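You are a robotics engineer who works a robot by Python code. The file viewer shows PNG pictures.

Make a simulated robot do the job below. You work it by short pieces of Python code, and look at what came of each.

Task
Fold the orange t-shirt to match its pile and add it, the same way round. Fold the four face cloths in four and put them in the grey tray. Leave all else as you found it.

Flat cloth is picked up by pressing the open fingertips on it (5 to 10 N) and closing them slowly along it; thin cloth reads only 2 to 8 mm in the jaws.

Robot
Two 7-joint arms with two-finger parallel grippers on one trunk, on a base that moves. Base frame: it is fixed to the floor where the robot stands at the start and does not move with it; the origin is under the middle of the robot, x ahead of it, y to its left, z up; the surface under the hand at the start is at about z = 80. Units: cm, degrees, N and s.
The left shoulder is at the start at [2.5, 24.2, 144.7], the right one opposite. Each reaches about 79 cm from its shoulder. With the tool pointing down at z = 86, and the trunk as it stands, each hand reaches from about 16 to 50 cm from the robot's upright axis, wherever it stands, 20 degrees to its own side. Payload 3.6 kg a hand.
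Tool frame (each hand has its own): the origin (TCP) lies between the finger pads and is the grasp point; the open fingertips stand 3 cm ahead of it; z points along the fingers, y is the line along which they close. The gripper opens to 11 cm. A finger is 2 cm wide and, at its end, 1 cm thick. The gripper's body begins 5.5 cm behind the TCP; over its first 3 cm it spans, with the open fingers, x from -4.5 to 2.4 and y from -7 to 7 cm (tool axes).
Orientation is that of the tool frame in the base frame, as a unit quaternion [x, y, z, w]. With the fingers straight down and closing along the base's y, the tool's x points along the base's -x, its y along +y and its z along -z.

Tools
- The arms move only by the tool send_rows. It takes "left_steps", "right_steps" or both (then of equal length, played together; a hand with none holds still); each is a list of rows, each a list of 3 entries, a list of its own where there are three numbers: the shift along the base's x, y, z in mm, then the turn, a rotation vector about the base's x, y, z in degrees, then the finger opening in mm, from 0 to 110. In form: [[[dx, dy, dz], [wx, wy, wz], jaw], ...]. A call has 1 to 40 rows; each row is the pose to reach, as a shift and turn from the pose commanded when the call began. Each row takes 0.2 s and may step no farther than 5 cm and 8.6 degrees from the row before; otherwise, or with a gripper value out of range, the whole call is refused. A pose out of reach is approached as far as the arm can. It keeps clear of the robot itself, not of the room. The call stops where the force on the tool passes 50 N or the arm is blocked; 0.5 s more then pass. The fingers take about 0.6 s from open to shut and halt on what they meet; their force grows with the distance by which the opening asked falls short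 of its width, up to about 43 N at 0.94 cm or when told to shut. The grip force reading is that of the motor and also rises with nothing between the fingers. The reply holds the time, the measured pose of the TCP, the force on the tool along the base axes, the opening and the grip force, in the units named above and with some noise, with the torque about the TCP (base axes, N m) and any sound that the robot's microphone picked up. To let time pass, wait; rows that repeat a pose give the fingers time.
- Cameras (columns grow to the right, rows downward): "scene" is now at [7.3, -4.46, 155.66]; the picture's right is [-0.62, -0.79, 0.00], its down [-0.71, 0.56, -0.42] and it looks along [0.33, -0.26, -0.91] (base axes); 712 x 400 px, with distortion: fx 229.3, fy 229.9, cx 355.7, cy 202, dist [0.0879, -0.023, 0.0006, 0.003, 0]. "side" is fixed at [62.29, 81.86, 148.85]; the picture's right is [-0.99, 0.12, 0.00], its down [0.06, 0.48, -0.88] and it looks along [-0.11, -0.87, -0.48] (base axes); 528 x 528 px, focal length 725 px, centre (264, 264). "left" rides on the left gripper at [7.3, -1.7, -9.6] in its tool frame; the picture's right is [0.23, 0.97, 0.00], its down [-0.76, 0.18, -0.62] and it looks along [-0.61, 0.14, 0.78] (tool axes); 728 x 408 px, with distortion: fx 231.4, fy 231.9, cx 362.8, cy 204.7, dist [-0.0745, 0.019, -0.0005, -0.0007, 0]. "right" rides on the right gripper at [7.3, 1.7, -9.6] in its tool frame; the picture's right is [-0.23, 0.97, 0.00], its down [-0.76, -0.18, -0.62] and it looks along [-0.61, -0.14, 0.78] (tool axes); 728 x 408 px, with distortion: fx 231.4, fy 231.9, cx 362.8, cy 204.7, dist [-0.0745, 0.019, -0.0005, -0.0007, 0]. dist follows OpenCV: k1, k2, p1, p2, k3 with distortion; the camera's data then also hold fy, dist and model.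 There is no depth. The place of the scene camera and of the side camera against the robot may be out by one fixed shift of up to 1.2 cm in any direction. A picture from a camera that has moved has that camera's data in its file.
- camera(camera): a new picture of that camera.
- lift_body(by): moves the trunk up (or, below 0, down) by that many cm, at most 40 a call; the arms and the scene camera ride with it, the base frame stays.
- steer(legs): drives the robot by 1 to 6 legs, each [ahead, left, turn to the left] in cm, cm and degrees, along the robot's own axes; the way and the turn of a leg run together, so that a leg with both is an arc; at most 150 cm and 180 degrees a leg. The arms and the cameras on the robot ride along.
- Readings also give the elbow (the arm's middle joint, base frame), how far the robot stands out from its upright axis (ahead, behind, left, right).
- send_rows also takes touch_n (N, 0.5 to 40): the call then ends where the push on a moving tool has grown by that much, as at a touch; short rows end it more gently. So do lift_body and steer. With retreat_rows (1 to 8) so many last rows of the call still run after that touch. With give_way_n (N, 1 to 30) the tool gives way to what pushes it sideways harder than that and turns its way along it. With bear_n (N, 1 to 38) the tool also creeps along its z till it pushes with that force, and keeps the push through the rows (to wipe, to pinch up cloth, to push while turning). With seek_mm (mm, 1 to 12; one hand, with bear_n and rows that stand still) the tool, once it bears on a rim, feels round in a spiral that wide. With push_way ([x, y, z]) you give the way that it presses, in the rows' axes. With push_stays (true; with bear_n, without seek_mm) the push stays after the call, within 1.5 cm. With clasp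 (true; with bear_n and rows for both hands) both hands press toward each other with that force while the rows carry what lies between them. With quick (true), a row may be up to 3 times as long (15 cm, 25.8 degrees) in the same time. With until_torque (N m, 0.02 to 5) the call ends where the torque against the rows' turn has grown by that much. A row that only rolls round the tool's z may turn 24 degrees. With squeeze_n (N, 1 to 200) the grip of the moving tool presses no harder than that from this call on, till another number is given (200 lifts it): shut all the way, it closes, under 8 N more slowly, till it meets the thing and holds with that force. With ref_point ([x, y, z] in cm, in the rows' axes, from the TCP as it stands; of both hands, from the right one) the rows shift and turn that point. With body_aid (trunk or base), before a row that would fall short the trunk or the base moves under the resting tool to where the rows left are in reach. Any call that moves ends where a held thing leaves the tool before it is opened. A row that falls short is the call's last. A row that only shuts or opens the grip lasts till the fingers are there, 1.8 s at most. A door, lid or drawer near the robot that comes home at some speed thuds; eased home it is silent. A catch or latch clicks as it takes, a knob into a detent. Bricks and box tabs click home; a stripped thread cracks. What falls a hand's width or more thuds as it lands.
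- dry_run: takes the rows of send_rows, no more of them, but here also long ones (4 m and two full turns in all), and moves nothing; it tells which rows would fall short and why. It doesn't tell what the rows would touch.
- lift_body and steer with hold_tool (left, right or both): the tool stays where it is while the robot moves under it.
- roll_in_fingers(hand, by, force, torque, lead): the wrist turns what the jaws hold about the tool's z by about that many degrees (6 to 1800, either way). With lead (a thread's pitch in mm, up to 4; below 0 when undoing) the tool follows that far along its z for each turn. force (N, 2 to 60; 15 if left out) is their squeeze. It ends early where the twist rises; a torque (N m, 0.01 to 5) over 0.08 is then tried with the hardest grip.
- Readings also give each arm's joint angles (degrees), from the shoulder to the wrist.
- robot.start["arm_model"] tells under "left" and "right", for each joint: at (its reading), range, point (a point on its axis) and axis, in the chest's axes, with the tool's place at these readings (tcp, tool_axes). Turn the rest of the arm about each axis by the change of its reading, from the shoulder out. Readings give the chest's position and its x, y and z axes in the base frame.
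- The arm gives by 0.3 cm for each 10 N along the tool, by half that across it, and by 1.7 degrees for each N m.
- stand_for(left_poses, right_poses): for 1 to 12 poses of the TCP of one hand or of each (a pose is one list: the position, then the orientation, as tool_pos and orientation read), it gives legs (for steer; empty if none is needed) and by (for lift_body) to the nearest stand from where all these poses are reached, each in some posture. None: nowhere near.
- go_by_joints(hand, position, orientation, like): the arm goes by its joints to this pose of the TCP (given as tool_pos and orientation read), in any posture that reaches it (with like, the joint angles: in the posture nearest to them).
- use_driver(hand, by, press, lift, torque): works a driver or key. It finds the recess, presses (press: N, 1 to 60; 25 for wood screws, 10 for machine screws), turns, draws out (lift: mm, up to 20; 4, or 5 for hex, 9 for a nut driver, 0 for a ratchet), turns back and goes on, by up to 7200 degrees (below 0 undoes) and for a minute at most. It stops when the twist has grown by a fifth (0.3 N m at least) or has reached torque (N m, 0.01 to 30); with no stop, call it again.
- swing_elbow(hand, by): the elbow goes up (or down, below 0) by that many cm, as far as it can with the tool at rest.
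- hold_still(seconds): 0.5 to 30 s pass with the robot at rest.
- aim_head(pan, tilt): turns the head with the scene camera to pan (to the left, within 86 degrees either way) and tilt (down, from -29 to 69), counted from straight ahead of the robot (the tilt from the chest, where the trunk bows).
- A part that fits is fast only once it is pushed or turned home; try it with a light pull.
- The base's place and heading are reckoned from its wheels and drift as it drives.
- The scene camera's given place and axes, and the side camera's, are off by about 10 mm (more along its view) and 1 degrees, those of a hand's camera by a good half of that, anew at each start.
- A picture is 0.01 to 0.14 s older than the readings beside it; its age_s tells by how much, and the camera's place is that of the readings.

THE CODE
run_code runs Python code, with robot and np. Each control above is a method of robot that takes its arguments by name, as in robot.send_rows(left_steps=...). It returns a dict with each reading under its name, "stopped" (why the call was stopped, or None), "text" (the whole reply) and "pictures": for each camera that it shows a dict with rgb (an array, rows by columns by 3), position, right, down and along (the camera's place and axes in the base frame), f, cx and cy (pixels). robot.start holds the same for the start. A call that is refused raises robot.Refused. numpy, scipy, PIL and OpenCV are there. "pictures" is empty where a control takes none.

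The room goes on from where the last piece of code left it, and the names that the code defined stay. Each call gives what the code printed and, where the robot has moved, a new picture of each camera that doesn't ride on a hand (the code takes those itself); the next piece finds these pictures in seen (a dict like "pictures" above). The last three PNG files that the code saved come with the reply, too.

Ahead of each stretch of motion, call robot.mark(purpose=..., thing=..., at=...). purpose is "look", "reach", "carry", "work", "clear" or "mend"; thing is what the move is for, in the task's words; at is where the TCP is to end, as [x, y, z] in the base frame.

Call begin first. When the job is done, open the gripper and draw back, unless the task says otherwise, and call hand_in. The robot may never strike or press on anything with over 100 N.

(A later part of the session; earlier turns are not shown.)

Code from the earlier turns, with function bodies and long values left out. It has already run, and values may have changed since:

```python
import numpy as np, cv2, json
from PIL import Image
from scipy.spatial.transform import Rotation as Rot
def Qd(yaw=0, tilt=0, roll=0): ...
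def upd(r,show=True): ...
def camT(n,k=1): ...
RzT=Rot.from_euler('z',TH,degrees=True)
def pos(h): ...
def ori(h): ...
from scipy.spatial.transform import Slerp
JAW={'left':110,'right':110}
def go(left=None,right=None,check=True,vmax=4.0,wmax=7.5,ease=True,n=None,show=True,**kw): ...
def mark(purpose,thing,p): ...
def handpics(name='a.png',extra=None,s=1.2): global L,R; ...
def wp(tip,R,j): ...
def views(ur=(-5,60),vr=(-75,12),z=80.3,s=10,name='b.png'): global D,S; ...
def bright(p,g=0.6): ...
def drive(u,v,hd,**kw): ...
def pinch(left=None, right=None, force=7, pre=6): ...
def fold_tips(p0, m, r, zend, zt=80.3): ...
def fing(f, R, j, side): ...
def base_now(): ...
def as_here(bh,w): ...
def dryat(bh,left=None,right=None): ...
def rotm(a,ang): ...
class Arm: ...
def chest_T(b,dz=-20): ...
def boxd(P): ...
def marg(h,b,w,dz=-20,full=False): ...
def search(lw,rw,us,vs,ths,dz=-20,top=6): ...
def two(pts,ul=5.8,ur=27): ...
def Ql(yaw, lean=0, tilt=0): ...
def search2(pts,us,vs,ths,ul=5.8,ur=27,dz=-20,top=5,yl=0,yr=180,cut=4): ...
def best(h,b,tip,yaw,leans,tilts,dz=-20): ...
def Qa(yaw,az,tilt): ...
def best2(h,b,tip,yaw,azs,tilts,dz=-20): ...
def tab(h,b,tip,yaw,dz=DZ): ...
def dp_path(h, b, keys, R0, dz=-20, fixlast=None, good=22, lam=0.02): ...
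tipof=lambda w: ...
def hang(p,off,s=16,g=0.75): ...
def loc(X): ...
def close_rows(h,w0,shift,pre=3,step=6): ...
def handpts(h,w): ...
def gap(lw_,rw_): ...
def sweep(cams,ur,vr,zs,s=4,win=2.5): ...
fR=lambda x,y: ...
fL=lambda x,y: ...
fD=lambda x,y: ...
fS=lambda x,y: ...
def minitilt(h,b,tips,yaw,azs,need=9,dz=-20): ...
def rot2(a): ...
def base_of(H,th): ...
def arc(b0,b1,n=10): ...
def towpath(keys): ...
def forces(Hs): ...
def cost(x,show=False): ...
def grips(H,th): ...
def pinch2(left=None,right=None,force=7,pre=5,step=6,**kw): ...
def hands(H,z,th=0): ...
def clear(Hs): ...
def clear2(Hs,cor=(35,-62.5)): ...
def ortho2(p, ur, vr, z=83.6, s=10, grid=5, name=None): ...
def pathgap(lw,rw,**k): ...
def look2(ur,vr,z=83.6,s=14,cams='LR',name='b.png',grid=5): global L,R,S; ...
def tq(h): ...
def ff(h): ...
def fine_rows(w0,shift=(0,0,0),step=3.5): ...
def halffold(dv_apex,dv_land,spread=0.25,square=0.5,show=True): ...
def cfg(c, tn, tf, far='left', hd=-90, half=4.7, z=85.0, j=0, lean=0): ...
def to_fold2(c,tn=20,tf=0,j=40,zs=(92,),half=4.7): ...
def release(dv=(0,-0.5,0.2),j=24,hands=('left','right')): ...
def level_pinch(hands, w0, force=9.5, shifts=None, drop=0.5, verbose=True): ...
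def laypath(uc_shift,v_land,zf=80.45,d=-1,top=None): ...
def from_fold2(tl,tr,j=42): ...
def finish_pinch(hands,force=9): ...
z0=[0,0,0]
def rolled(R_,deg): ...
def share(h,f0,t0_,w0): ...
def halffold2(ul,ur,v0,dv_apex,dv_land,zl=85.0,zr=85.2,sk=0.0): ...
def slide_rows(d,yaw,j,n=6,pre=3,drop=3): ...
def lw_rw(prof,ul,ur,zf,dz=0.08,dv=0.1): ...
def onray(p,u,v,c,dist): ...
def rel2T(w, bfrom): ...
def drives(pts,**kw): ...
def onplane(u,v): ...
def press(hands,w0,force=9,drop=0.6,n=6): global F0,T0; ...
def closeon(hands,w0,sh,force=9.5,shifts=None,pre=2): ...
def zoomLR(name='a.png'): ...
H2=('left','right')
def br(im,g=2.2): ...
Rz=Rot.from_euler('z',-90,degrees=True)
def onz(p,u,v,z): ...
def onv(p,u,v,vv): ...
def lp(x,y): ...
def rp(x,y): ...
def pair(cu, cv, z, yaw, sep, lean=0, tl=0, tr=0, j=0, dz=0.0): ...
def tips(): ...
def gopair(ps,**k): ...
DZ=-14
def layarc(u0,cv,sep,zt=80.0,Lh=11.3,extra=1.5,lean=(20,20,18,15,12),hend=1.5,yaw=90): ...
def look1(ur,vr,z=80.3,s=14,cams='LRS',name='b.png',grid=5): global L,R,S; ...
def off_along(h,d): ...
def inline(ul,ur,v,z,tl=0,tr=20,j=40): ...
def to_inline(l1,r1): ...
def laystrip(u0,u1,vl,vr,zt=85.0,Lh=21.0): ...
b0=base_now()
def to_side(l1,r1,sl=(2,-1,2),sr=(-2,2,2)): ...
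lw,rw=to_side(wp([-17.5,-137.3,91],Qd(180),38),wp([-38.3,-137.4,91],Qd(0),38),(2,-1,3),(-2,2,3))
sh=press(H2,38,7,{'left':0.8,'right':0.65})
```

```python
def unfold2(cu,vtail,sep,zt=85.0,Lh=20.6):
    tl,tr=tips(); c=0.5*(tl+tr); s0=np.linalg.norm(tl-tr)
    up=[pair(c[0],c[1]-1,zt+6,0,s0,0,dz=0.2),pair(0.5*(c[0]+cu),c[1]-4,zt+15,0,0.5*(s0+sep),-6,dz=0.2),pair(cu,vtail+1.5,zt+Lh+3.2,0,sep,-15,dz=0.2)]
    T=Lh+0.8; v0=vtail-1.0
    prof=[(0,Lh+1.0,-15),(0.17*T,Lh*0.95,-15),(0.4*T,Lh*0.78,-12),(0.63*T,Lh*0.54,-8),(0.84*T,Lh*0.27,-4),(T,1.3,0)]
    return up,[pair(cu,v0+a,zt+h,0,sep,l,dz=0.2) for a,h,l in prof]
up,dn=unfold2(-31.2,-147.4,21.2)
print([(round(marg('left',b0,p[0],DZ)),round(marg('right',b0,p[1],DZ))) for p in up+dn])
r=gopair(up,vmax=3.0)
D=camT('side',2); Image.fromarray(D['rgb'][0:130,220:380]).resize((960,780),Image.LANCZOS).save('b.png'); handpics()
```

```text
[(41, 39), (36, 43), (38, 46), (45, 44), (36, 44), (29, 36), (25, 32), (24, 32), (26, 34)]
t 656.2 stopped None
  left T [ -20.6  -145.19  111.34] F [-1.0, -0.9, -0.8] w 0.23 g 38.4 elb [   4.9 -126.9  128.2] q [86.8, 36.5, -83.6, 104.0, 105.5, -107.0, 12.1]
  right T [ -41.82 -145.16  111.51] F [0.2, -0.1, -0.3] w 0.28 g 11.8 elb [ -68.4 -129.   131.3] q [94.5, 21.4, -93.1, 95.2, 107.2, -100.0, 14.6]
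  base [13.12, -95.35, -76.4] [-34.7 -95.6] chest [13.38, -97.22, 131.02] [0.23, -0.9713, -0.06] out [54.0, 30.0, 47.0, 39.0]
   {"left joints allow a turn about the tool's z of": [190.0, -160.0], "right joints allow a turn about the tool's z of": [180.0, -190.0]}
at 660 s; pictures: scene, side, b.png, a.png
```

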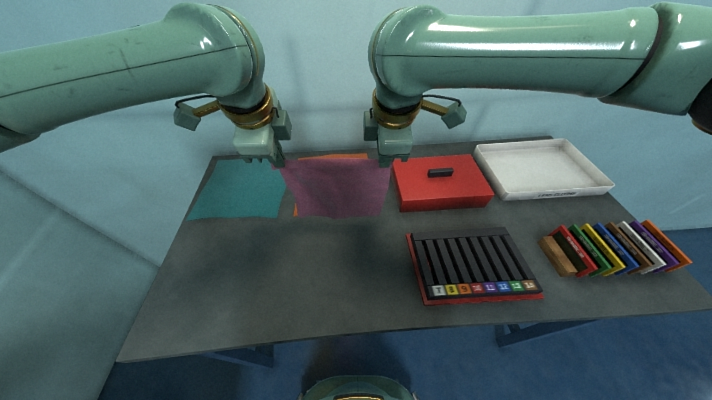

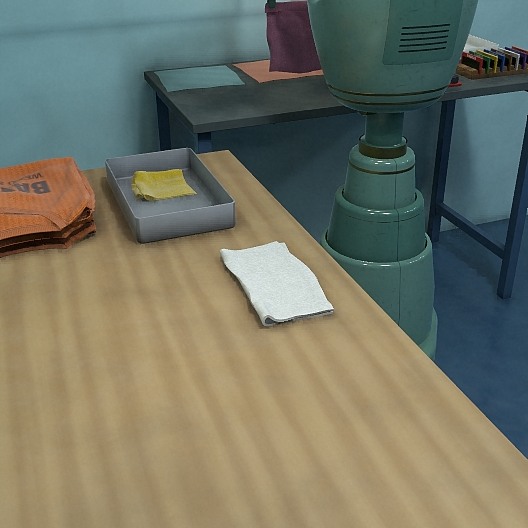

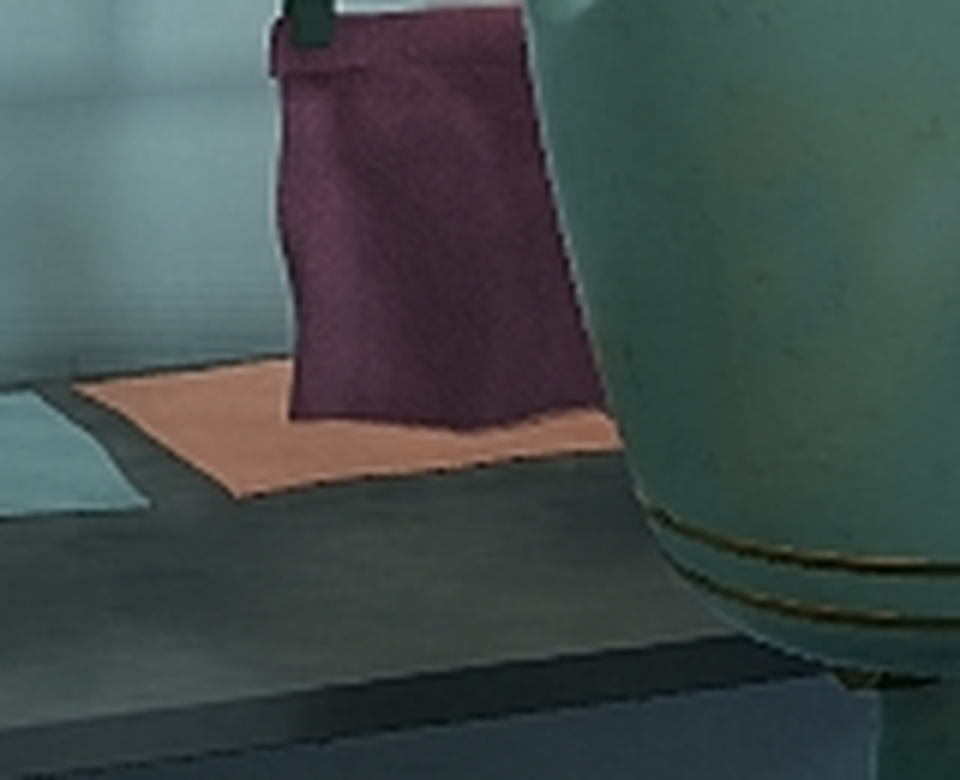

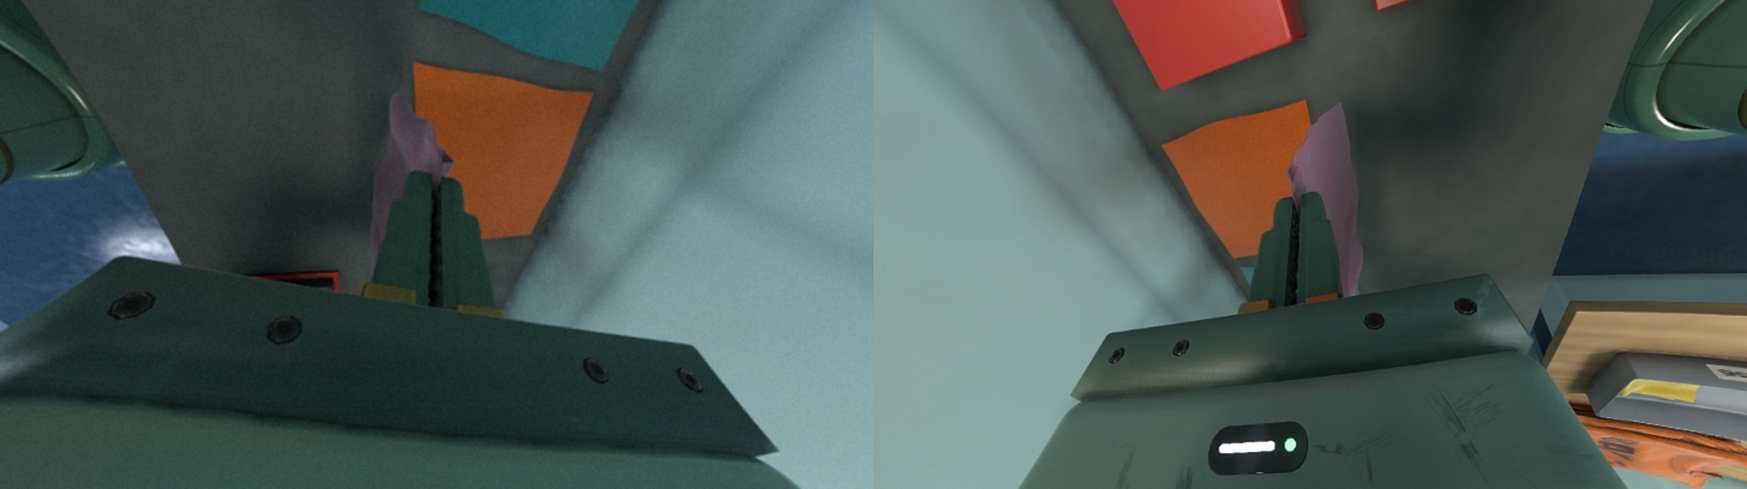

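```python
def layflat(cu,vtail,sep,zt=85.0,Lh=20.4):
    v0=vtail-0.8; T=Lh+1.2
    prof=[(0,Lh+1.0,-15),(0.17*T,Lh*0.95,-15),(0.4*T,Lh*0.78,-12),(0.63*T,Lh*0.55,-8),(0.85*T,Lh*0.3,-3),(T,3.0,0),(T-1.2,0.45,0)]
    return [pair(cu,v0+a,zt+h,0,sep,l,dz=0.2) for a,h,l in prof]
r=gopair(layflat(-31.2,-147.6,21.2),vmax=3.0,show=False)
print(pos('left'),pos('right'),ff('left'),ff('right'))
r=go(**{h:[(pos(h)+[0,1.6,0],ori(h),46)] for h in H2},n=5,ease=False,show=False)
mark('clear','pink lens cloth',pos('left')+[0,-6,8])
r=go(**{h:[(pos(h)+[0,0,3],ori(h),46),(pos(h)+[0,-8,8],ori(h),42)] for h in H2})
look2((-48,-12),(-154,-117),z=85,s=16,cams='LRS')
```

```text
[ -20.45153427 -127.84432514   88.9       ] [ -41.62227328 -127.7462967    89.09      ] [ 4.25783803  2.10732421 13.5       ] [ 0.11256415  2.44894453 12.3       ]
t 666.2 stopped None
  left T [ -20.57 -134.44   96.51] F [-0.5, -0.4, -0.5] w 4.35 g 0.1 elb [   6.  -124.2  120.7] q [70.4, 38.9, -91.1, 110.4, 98.0, -98.3, 14.6]
  right T [ -41.8  -134.4    96.63] F [-0.2, -0.1, -0.7] w 4.28 g 0.1 elb [ -69.  -127.6  123. ] q [79.1, 22.6, -101.2, 102.3, 100.5, -91.7, 19.2]
  base [13.11, -95.35, -76.4] [-34.7 -95.6] chest [13.37, -97.28, 131.03] [0.23, -0.9713, -0.0602] out [45.0, 30.0, 48.0, 40.0]
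   {"left joints allow a turn about the tool's z of": [190.0, -160.0], "right joints allow a turn about the tool's z of": [150.0, -190.0]}
at 666 s; pictures: scene, side, b.png
```

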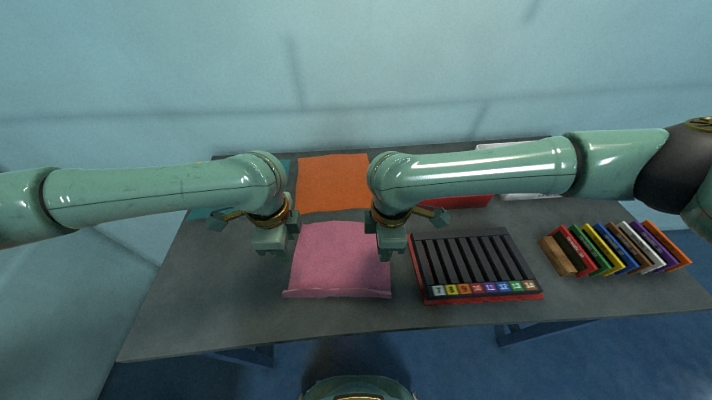

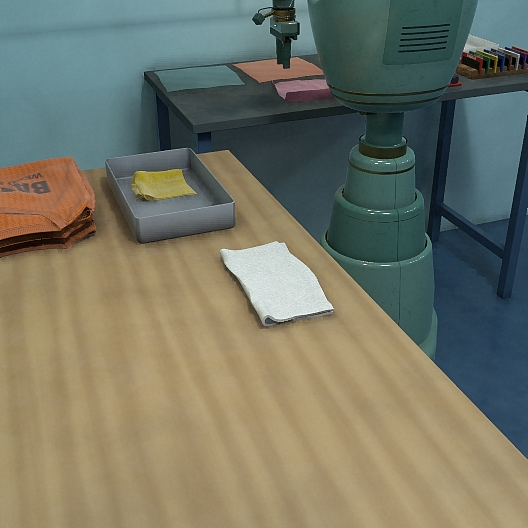

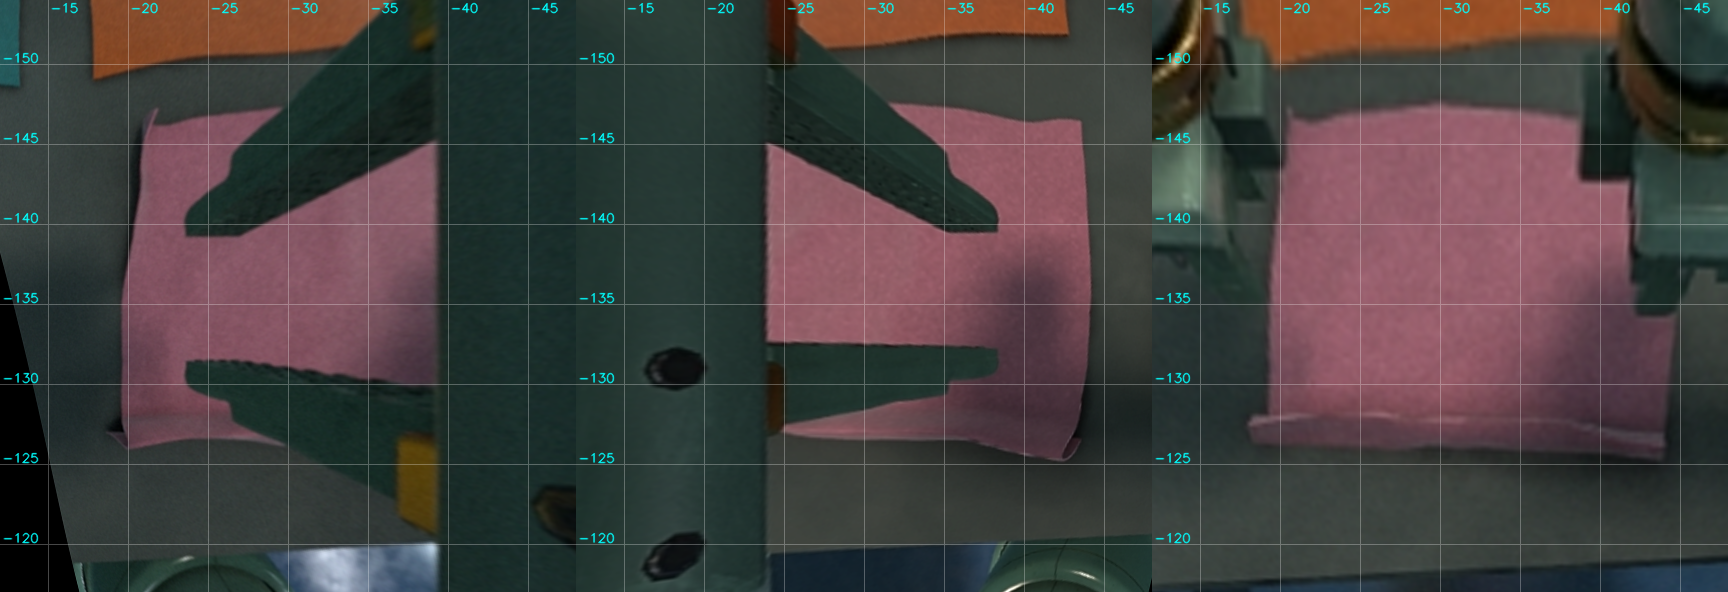

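```python
import time, inspect
print(base_now(), DZ, JAW)
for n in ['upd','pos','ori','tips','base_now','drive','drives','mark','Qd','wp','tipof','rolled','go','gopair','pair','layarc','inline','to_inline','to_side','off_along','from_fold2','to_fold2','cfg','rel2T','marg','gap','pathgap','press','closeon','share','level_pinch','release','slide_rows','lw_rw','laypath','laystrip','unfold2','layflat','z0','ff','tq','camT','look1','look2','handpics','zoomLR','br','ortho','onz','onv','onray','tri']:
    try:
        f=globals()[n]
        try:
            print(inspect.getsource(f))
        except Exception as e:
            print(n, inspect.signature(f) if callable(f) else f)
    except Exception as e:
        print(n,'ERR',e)
```

```text
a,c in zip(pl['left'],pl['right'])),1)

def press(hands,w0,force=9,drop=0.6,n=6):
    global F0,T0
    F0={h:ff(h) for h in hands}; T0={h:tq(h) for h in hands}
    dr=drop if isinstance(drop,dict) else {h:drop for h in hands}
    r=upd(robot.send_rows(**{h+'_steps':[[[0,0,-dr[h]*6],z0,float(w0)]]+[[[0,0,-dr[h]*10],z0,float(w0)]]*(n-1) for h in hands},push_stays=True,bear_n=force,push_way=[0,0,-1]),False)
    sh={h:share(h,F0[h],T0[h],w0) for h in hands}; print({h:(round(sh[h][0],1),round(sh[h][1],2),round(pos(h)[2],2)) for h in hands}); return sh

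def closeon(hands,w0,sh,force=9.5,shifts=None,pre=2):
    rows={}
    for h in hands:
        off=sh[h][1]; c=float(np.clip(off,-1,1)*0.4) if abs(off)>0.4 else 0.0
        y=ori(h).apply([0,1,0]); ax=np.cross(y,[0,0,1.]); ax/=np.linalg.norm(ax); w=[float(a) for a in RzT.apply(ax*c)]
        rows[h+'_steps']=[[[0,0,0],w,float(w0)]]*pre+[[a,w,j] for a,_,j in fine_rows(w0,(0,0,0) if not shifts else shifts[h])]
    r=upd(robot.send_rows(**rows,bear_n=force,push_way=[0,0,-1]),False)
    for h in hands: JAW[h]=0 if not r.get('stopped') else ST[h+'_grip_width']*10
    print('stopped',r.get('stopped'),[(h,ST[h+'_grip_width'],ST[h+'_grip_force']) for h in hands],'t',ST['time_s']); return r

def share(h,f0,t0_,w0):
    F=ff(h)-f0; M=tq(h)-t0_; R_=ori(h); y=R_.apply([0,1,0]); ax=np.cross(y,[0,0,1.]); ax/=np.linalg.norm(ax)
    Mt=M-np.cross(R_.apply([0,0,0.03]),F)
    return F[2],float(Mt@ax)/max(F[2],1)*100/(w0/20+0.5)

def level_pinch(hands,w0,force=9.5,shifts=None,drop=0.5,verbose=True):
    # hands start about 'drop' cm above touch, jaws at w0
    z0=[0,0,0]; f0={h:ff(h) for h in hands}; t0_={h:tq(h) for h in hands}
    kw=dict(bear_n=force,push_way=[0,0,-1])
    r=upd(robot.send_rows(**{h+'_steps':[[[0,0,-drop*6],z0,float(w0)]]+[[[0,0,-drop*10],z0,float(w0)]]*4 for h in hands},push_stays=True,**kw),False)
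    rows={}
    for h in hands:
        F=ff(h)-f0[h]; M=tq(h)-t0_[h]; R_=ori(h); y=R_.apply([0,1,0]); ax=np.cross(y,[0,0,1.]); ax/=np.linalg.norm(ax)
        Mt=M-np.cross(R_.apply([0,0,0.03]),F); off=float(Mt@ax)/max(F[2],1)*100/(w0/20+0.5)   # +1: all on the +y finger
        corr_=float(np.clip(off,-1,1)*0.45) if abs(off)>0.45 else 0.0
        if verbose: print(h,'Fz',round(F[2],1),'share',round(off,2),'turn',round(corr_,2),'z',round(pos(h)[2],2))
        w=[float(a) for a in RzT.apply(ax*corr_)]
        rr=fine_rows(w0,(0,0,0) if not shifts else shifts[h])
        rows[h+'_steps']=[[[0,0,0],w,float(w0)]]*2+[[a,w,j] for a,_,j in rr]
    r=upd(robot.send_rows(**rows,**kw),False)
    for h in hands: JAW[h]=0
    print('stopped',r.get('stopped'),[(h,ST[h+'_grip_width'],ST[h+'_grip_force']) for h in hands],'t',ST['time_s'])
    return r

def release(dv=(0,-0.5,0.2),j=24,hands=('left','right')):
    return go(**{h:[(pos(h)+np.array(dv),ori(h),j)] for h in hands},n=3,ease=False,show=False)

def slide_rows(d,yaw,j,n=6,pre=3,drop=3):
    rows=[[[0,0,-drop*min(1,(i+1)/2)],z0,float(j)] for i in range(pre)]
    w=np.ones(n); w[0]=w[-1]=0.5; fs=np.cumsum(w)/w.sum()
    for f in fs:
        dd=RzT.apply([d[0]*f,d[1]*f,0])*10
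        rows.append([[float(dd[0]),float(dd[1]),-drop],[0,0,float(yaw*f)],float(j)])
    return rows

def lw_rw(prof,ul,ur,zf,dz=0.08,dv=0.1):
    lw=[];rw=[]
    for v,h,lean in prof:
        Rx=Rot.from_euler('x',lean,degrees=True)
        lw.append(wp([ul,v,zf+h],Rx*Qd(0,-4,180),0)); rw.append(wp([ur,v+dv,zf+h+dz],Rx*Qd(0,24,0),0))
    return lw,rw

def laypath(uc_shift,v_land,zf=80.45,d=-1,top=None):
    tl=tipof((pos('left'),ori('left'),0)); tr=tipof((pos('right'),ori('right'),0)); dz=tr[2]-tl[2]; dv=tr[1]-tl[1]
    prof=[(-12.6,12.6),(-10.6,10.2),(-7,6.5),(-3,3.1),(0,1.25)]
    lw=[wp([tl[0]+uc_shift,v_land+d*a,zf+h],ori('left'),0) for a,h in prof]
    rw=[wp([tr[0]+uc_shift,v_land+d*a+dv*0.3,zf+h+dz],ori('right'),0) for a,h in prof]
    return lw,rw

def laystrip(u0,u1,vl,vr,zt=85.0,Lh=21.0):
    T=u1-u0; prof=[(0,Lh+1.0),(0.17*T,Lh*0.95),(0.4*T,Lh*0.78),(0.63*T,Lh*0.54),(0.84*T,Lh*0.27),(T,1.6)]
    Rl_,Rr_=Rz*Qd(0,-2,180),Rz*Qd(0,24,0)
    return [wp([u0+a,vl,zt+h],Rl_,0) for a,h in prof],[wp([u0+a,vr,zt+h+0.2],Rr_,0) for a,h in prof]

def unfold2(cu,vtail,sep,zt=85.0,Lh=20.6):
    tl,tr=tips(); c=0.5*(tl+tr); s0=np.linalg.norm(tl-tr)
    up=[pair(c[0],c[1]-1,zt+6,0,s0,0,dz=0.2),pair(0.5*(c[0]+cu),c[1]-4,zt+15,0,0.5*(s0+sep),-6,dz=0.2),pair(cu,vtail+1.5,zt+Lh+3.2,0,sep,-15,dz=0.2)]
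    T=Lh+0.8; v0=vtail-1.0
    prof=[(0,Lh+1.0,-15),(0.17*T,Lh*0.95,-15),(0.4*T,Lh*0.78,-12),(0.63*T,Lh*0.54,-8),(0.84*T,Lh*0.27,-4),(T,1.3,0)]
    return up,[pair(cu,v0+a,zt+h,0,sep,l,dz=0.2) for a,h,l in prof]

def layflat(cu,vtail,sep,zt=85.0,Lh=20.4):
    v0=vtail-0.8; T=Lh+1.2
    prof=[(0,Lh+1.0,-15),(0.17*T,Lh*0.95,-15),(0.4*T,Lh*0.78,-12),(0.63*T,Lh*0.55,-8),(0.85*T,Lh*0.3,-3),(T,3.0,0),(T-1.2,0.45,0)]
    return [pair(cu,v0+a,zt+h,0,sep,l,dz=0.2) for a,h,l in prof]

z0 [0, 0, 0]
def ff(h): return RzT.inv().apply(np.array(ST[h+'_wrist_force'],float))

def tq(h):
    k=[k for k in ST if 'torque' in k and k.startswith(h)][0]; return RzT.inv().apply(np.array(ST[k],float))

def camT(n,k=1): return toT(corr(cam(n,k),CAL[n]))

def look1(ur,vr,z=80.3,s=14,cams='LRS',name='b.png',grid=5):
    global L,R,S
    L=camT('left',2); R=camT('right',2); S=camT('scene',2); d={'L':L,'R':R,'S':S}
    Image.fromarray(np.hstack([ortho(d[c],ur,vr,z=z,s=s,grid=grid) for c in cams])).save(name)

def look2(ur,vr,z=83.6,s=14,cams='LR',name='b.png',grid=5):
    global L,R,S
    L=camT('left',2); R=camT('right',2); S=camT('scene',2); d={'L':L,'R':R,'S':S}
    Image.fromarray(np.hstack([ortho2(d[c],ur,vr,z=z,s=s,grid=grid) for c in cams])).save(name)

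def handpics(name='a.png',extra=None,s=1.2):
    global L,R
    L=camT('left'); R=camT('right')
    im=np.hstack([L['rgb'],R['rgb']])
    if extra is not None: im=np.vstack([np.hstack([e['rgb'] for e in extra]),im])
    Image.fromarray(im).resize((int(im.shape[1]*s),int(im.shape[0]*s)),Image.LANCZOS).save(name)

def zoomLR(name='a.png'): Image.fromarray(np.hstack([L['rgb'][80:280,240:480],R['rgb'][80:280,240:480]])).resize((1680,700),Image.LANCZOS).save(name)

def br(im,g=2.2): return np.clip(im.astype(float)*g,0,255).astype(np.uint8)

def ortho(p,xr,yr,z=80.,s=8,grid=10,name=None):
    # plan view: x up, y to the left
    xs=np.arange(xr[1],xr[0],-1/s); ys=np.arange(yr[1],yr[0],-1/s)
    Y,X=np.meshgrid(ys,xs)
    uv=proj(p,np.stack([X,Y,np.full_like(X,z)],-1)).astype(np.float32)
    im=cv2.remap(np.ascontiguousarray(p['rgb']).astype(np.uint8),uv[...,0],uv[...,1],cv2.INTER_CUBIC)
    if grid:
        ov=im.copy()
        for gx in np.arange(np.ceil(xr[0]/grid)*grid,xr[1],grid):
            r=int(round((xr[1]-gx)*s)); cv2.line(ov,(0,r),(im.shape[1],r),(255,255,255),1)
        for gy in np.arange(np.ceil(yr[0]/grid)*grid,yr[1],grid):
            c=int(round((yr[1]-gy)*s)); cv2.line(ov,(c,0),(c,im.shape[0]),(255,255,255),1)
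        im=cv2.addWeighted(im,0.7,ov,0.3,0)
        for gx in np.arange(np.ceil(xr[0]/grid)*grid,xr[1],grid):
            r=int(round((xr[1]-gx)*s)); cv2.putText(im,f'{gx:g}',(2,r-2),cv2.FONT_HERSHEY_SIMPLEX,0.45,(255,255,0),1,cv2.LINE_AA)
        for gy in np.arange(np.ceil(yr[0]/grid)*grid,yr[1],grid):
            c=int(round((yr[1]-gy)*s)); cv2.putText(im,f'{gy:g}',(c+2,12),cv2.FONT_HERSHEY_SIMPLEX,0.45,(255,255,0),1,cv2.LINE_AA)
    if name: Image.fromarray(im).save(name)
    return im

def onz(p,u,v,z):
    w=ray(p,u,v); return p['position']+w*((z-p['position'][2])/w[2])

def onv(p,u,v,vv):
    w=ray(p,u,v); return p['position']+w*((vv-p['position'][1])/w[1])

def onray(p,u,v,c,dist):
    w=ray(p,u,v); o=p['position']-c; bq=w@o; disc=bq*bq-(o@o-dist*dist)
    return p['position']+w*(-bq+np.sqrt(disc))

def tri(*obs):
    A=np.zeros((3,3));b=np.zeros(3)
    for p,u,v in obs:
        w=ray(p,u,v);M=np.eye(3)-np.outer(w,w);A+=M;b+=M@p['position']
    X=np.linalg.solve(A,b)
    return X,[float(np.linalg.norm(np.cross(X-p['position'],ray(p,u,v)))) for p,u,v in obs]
at 666 s; pictures: none, as the robot has not moved
```

```python
print(base_now(), DZ, JAW)
```

```text
[-34.7144555  -95.61472883 -90.8       ] -14 {'left': np.float64(42.0), 'right': np.float64(42.0)}
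at 666 s; pictures: none, as the robot has not moved
```

```python
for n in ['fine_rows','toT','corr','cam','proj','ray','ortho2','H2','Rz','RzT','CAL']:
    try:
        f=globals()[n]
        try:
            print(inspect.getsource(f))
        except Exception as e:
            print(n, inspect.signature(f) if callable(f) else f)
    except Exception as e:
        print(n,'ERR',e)
look2((-55,20),(-180,-112),z=85.2,s=8,cams='LS')
handpics(extra=None)
```

```text
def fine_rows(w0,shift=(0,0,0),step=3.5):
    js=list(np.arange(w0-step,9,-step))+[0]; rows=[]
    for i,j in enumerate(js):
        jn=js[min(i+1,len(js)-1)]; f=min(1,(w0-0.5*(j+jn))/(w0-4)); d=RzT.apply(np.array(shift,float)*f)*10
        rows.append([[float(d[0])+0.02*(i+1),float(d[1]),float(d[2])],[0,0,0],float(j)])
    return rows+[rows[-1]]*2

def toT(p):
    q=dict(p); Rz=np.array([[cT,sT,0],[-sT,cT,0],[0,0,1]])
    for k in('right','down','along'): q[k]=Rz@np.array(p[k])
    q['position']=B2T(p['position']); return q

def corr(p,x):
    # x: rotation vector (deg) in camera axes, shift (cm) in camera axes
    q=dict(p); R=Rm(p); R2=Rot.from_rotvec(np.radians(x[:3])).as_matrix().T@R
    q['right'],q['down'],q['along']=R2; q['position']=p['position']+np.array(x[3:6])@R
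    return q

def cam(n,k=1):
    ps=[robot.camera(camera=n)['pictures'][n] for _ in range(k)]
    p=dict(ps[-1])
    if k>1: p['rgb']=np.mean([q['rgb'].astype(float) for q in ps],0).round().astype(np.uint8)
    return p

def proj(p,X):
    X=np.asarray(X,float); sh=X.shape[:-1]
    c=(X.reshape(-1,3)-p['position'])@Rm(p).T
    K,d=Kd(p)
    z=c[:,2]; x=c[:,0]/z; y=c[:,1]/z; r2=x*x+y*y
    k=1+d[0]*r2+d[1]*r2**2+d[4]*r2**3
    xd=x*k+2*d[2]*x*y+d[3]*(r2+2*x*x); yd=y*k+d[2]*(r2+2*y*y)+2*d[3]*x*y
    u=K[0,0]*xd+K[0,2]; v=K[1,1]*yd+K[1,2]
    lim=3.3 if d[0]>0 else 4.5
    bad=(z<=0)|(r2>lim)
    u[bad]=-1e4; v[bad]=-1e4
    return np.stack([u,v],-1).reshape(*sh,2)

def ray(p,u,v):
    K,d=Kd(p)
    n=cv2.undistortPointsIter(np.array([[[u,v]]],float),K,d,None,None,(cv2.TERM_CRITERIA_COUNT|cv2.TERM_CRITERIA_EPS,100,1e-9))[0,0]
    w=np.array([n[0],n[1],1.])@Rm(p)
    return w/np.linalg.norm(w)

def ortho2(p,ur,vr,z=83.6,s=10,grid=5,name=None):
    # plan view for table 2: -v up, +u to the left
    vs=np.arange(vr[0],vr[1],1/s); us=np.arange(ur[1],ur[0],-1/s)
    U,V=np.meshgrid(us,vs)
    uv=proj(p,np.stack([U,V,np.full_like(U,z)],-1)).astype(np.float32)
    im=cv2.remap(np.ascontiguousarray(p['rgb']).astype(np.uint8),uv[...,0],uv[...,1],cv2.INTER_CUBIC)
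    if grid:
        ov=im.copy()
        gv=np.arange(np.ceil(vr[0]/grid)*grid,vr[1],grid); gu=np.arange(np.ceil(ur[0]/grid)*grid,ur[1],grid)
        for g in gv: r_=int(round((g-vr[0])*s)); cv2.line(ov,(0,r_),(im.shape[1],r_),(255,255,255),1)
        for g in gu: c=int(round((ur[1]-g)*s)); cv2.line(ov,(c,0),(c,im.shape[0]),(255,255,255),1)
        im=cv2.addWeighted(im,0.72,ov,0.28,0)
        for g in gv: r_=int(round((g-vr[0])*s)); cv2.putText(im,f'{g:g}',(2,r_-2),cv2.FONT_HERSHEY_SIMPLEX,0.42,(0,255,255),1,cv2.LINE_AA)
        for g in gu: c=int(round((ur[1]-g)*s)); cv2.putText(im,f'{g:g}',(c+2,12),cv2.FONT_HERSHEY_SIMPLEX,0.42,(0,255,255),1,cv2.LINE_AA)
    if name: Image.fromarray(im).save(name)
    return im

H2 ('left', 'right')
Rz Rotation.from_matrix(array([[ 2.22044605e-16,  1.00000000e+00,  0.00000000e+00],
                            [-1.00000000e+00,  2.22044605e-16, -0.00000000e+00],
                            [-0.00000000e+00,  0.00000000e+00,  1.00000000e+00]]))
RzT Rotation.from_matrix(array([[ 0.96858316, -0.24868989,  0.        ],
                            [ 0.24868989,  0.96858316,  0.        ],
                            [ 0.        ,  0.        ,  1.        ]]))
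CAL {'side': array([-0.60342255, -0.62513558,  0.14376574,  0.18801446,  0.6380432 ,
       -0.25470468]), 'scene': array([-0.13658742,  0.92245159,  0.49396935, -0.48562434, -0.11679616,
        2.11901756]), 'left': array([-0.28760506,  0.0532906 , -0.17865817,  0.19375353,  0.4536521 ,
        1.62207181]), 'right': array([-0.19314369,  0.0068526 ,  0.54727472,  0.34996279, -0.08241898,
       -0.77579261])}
at 666 s; pictures: b.png, a.png
```

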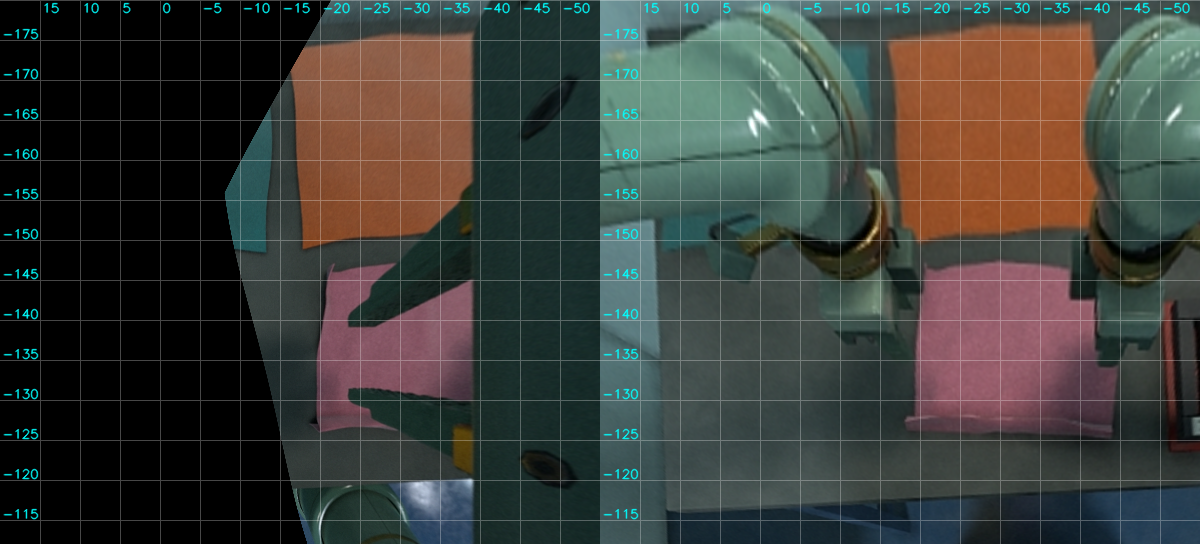

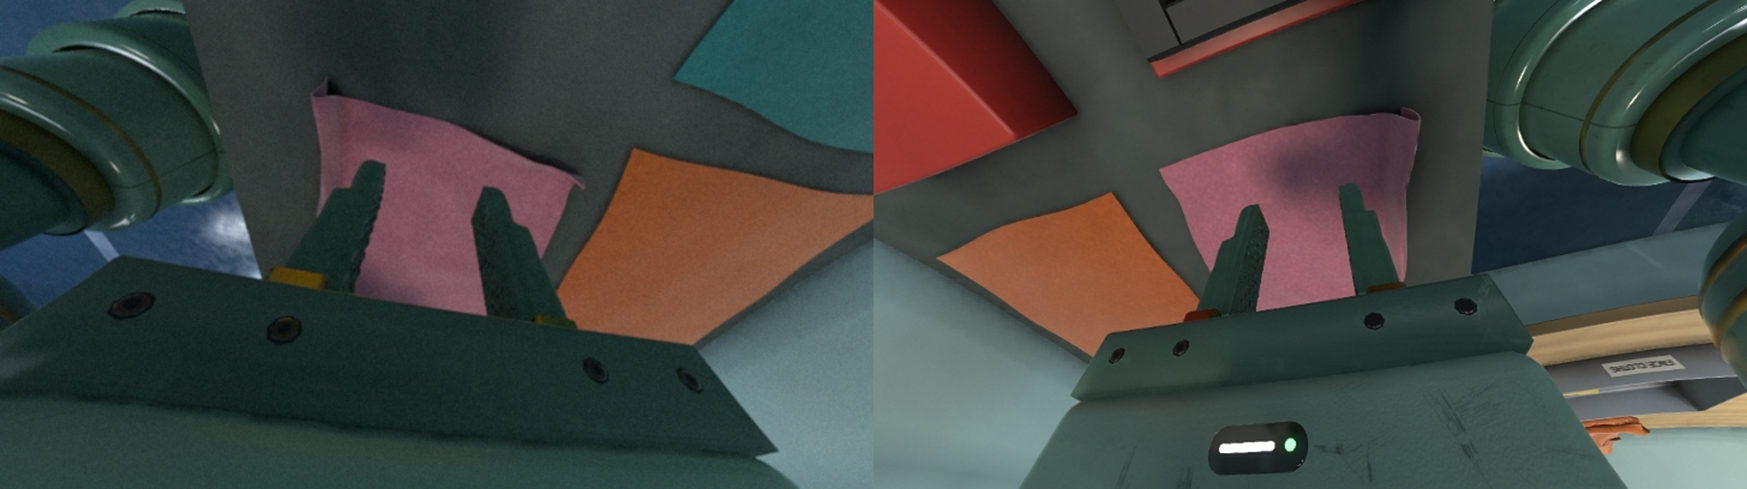

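```python
L=camT('left',6); R=camT('right',6)
a=Image.fromarray(br(L['rgb'][50:130,240:320],1.8)).resize((720,720),Image.BICUBIC)
b=Image.fromarray(br(R['rgb'][70:150,410:490],1.8)).resize((720,720),Image.BICUBIC)
Image.fromarray(np.hstack([a,b])).save('a.png')
print(L['position'],R['position'])
for (u,v) in [(260,79),(273,65),(272,79),(266,72)]: print('L',u,v,[np.round(onray(L,u,v,L['position'],1)*0+onz(L,u,v,z),1) for z in (85,86,87)])
```

```text
[ -14.65844016 -133.30147766  105.00622509] [ -49.54926805 -132.21725101  106.71457095]
L 260 79 [array([ -19.9, -126.1,   85. ]), array([ -19.7, -126.4,   86. ]), array([ -19.4, -126.8,   87. ])]
L 273 65 [array([ -18.7, -127.1,   85. ]), array([ -18.5, -127.4,   86. ]), array([ -18.3, -127.7,   87. ])]
L 272 79 [array([ -19.7, -127. ,   85. ]), array([ -19.5, -127.3,   86. ]), array([ -19.2, -127.6,   87. ])]
L 266 72 [array([ -19.3, -126.5,   85. ]), array([ -19.1, -126.9,   86. ]), array([ -18.9, -127.2,   87. ])]
at 666 s; pictures: a.png
```

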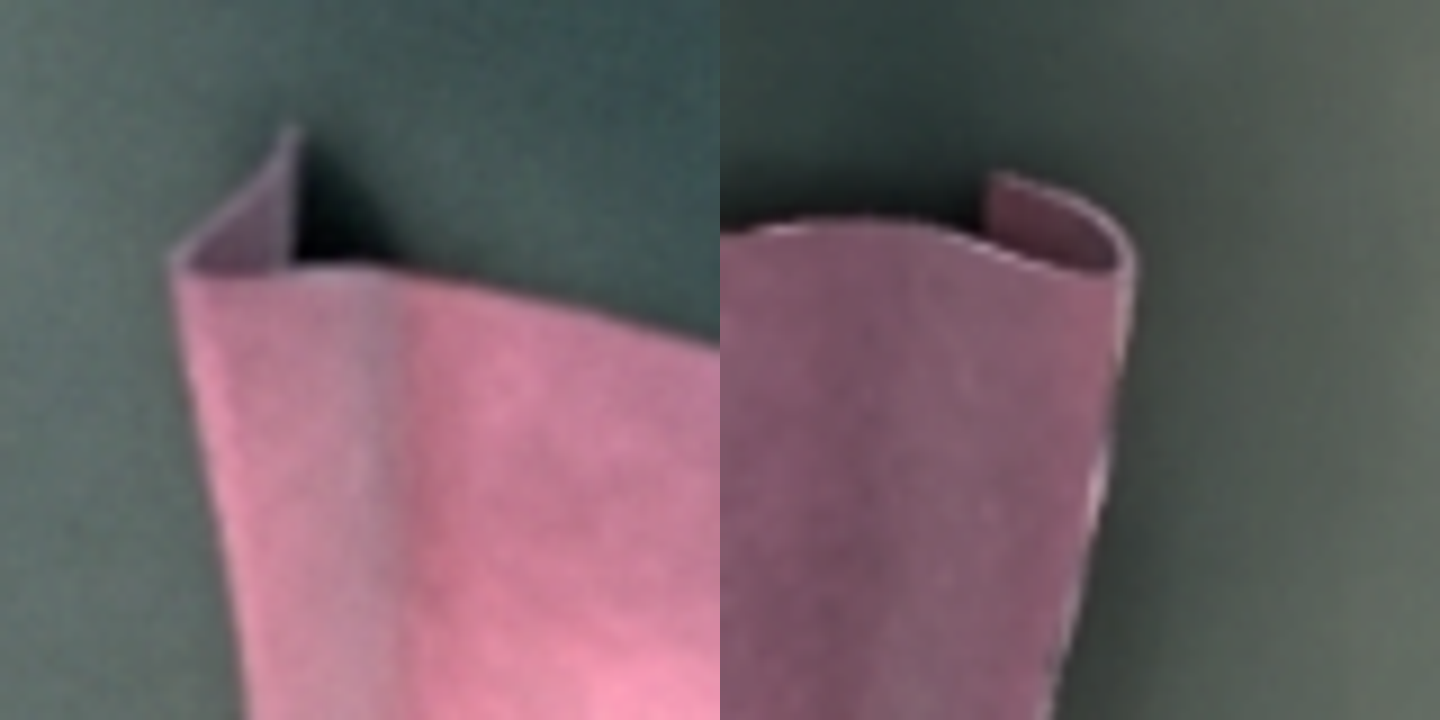

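```python
S=camT('scene',2); D=camT('side',2)
a=Image.fromarray(br(S['rgb'],1.5)).resize((1424,800),Image.LANCZOS); a.save('a.png')
Image.fromarray(D['rgb']).resize((1056,1056),Image.LANCZOS).save('b.png')
```

```text
at 666 s; pictures: a.png, b.png
```

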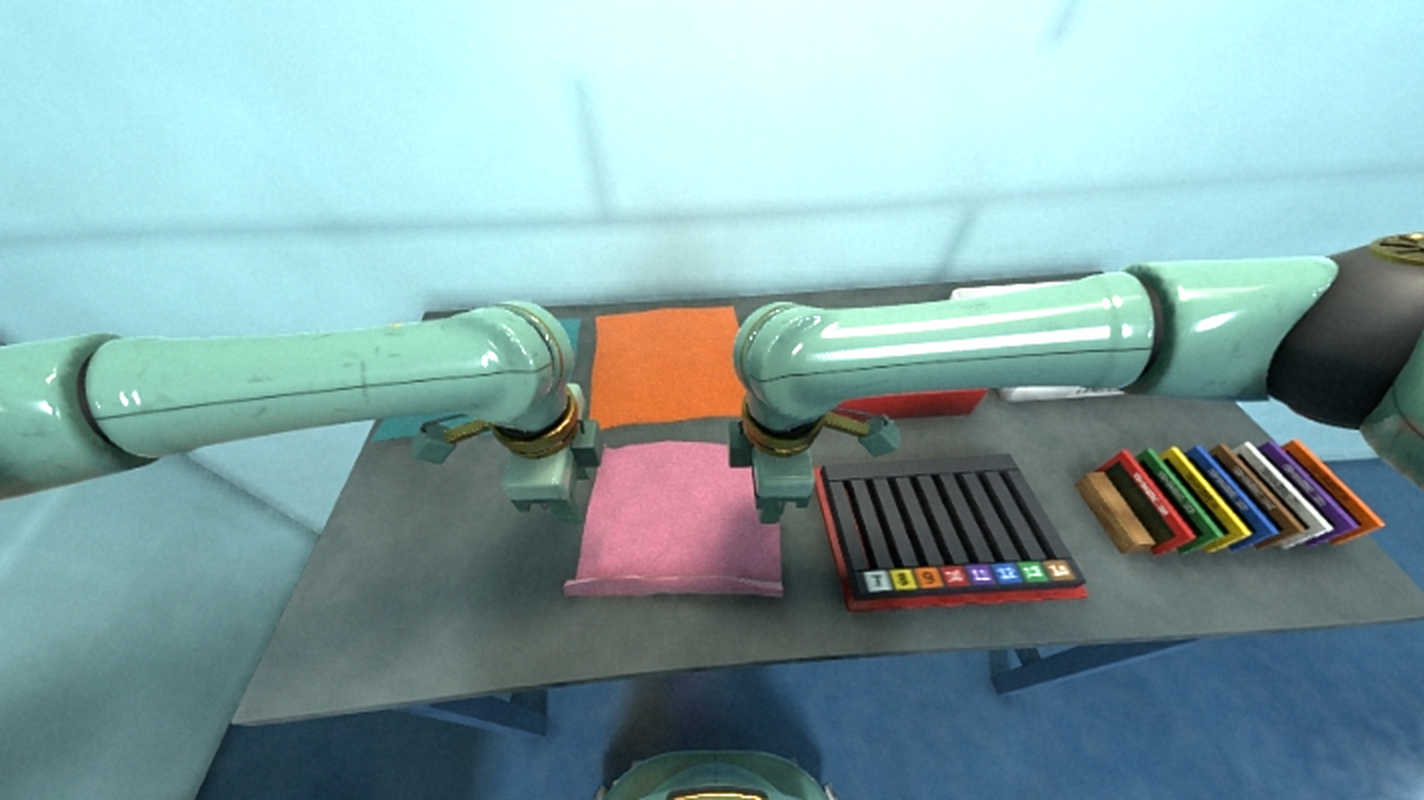

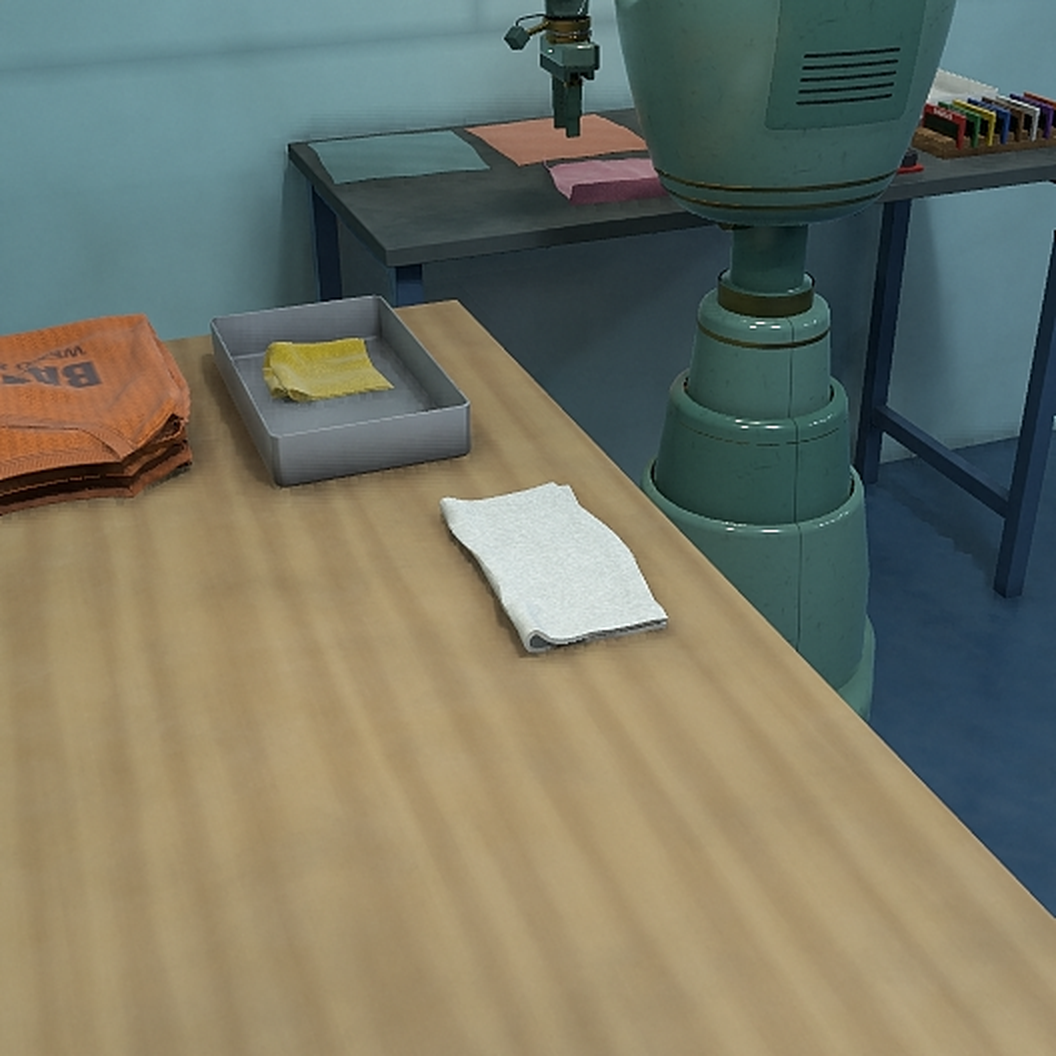

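```python
l1=wp([-22.0,-137.8,85.8],Qd(180),42); r1=wp([-41.0,-137.8,85.8],Qd(0),42)
print(gap(l1,r1))
mark('mend','pink lens cloth: roll its hem out flat',l1[0])
go(left=[l1],right=[r1],show=False)
rows=[[[0,0,-3],z0,42.],[[0,0,-6],z0,42.],[[0,0,-6],z0,42.],[[0,0,-6],z0,42.]]
for d in (-0.4,-1.3,-2.4,-3.5,-4.5,-5.0):
    dd=RzT.apply([0,d,0])*10; rows.append([[float(dd[0]),float(dd[1]),-6],z0,42.])
r=upd(robot.send_rows(left_steps=rows,right_steps=rows,bear_n=3.5,push_way=[0,0,-1],push_stays=True))
look2((-55,-10),(-160,-115),z=85.2,s=10,cams='LRS'); handpics()
```

```text
7.0
t 670.2 stopped None
  left T [ -22.02 -142.63   87.91] F [-0.7, 2.4, 2.9] w 4.28 g 0.2 elb [  -0.6 -125.6  116.1] q [63.0, 25.3, -88.1, 77.8, 90.8, -87.9, -7.4]
  right T [ -40.98 -142.6    88.25] F [-1.0, 2.0, 2.8] w 4.28 g 0.0 elb [ -63.  -127.1  117.8] q [69.1, 11.5, -97.5, 68.5, 95.3, -83.6, -4.9]
  base [13.12, -95.35, -76.4] [-34.7 -95.6] chest [13.36, -97.12, 131.04] [0.23, -0.9714, -0.059] out [53.0, 30.0, 42.0, 34.0]
   {'left_still pressing with': 3.5, 'right_still pressing with': 3.5, "left joints allow a turn about the tool's z of": [160.0, -180.0], "right joints allow a turn about the tool's z of": [180.0, -160.0]}
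at 670 s; pictures: scene, side, b.png, a.png
```

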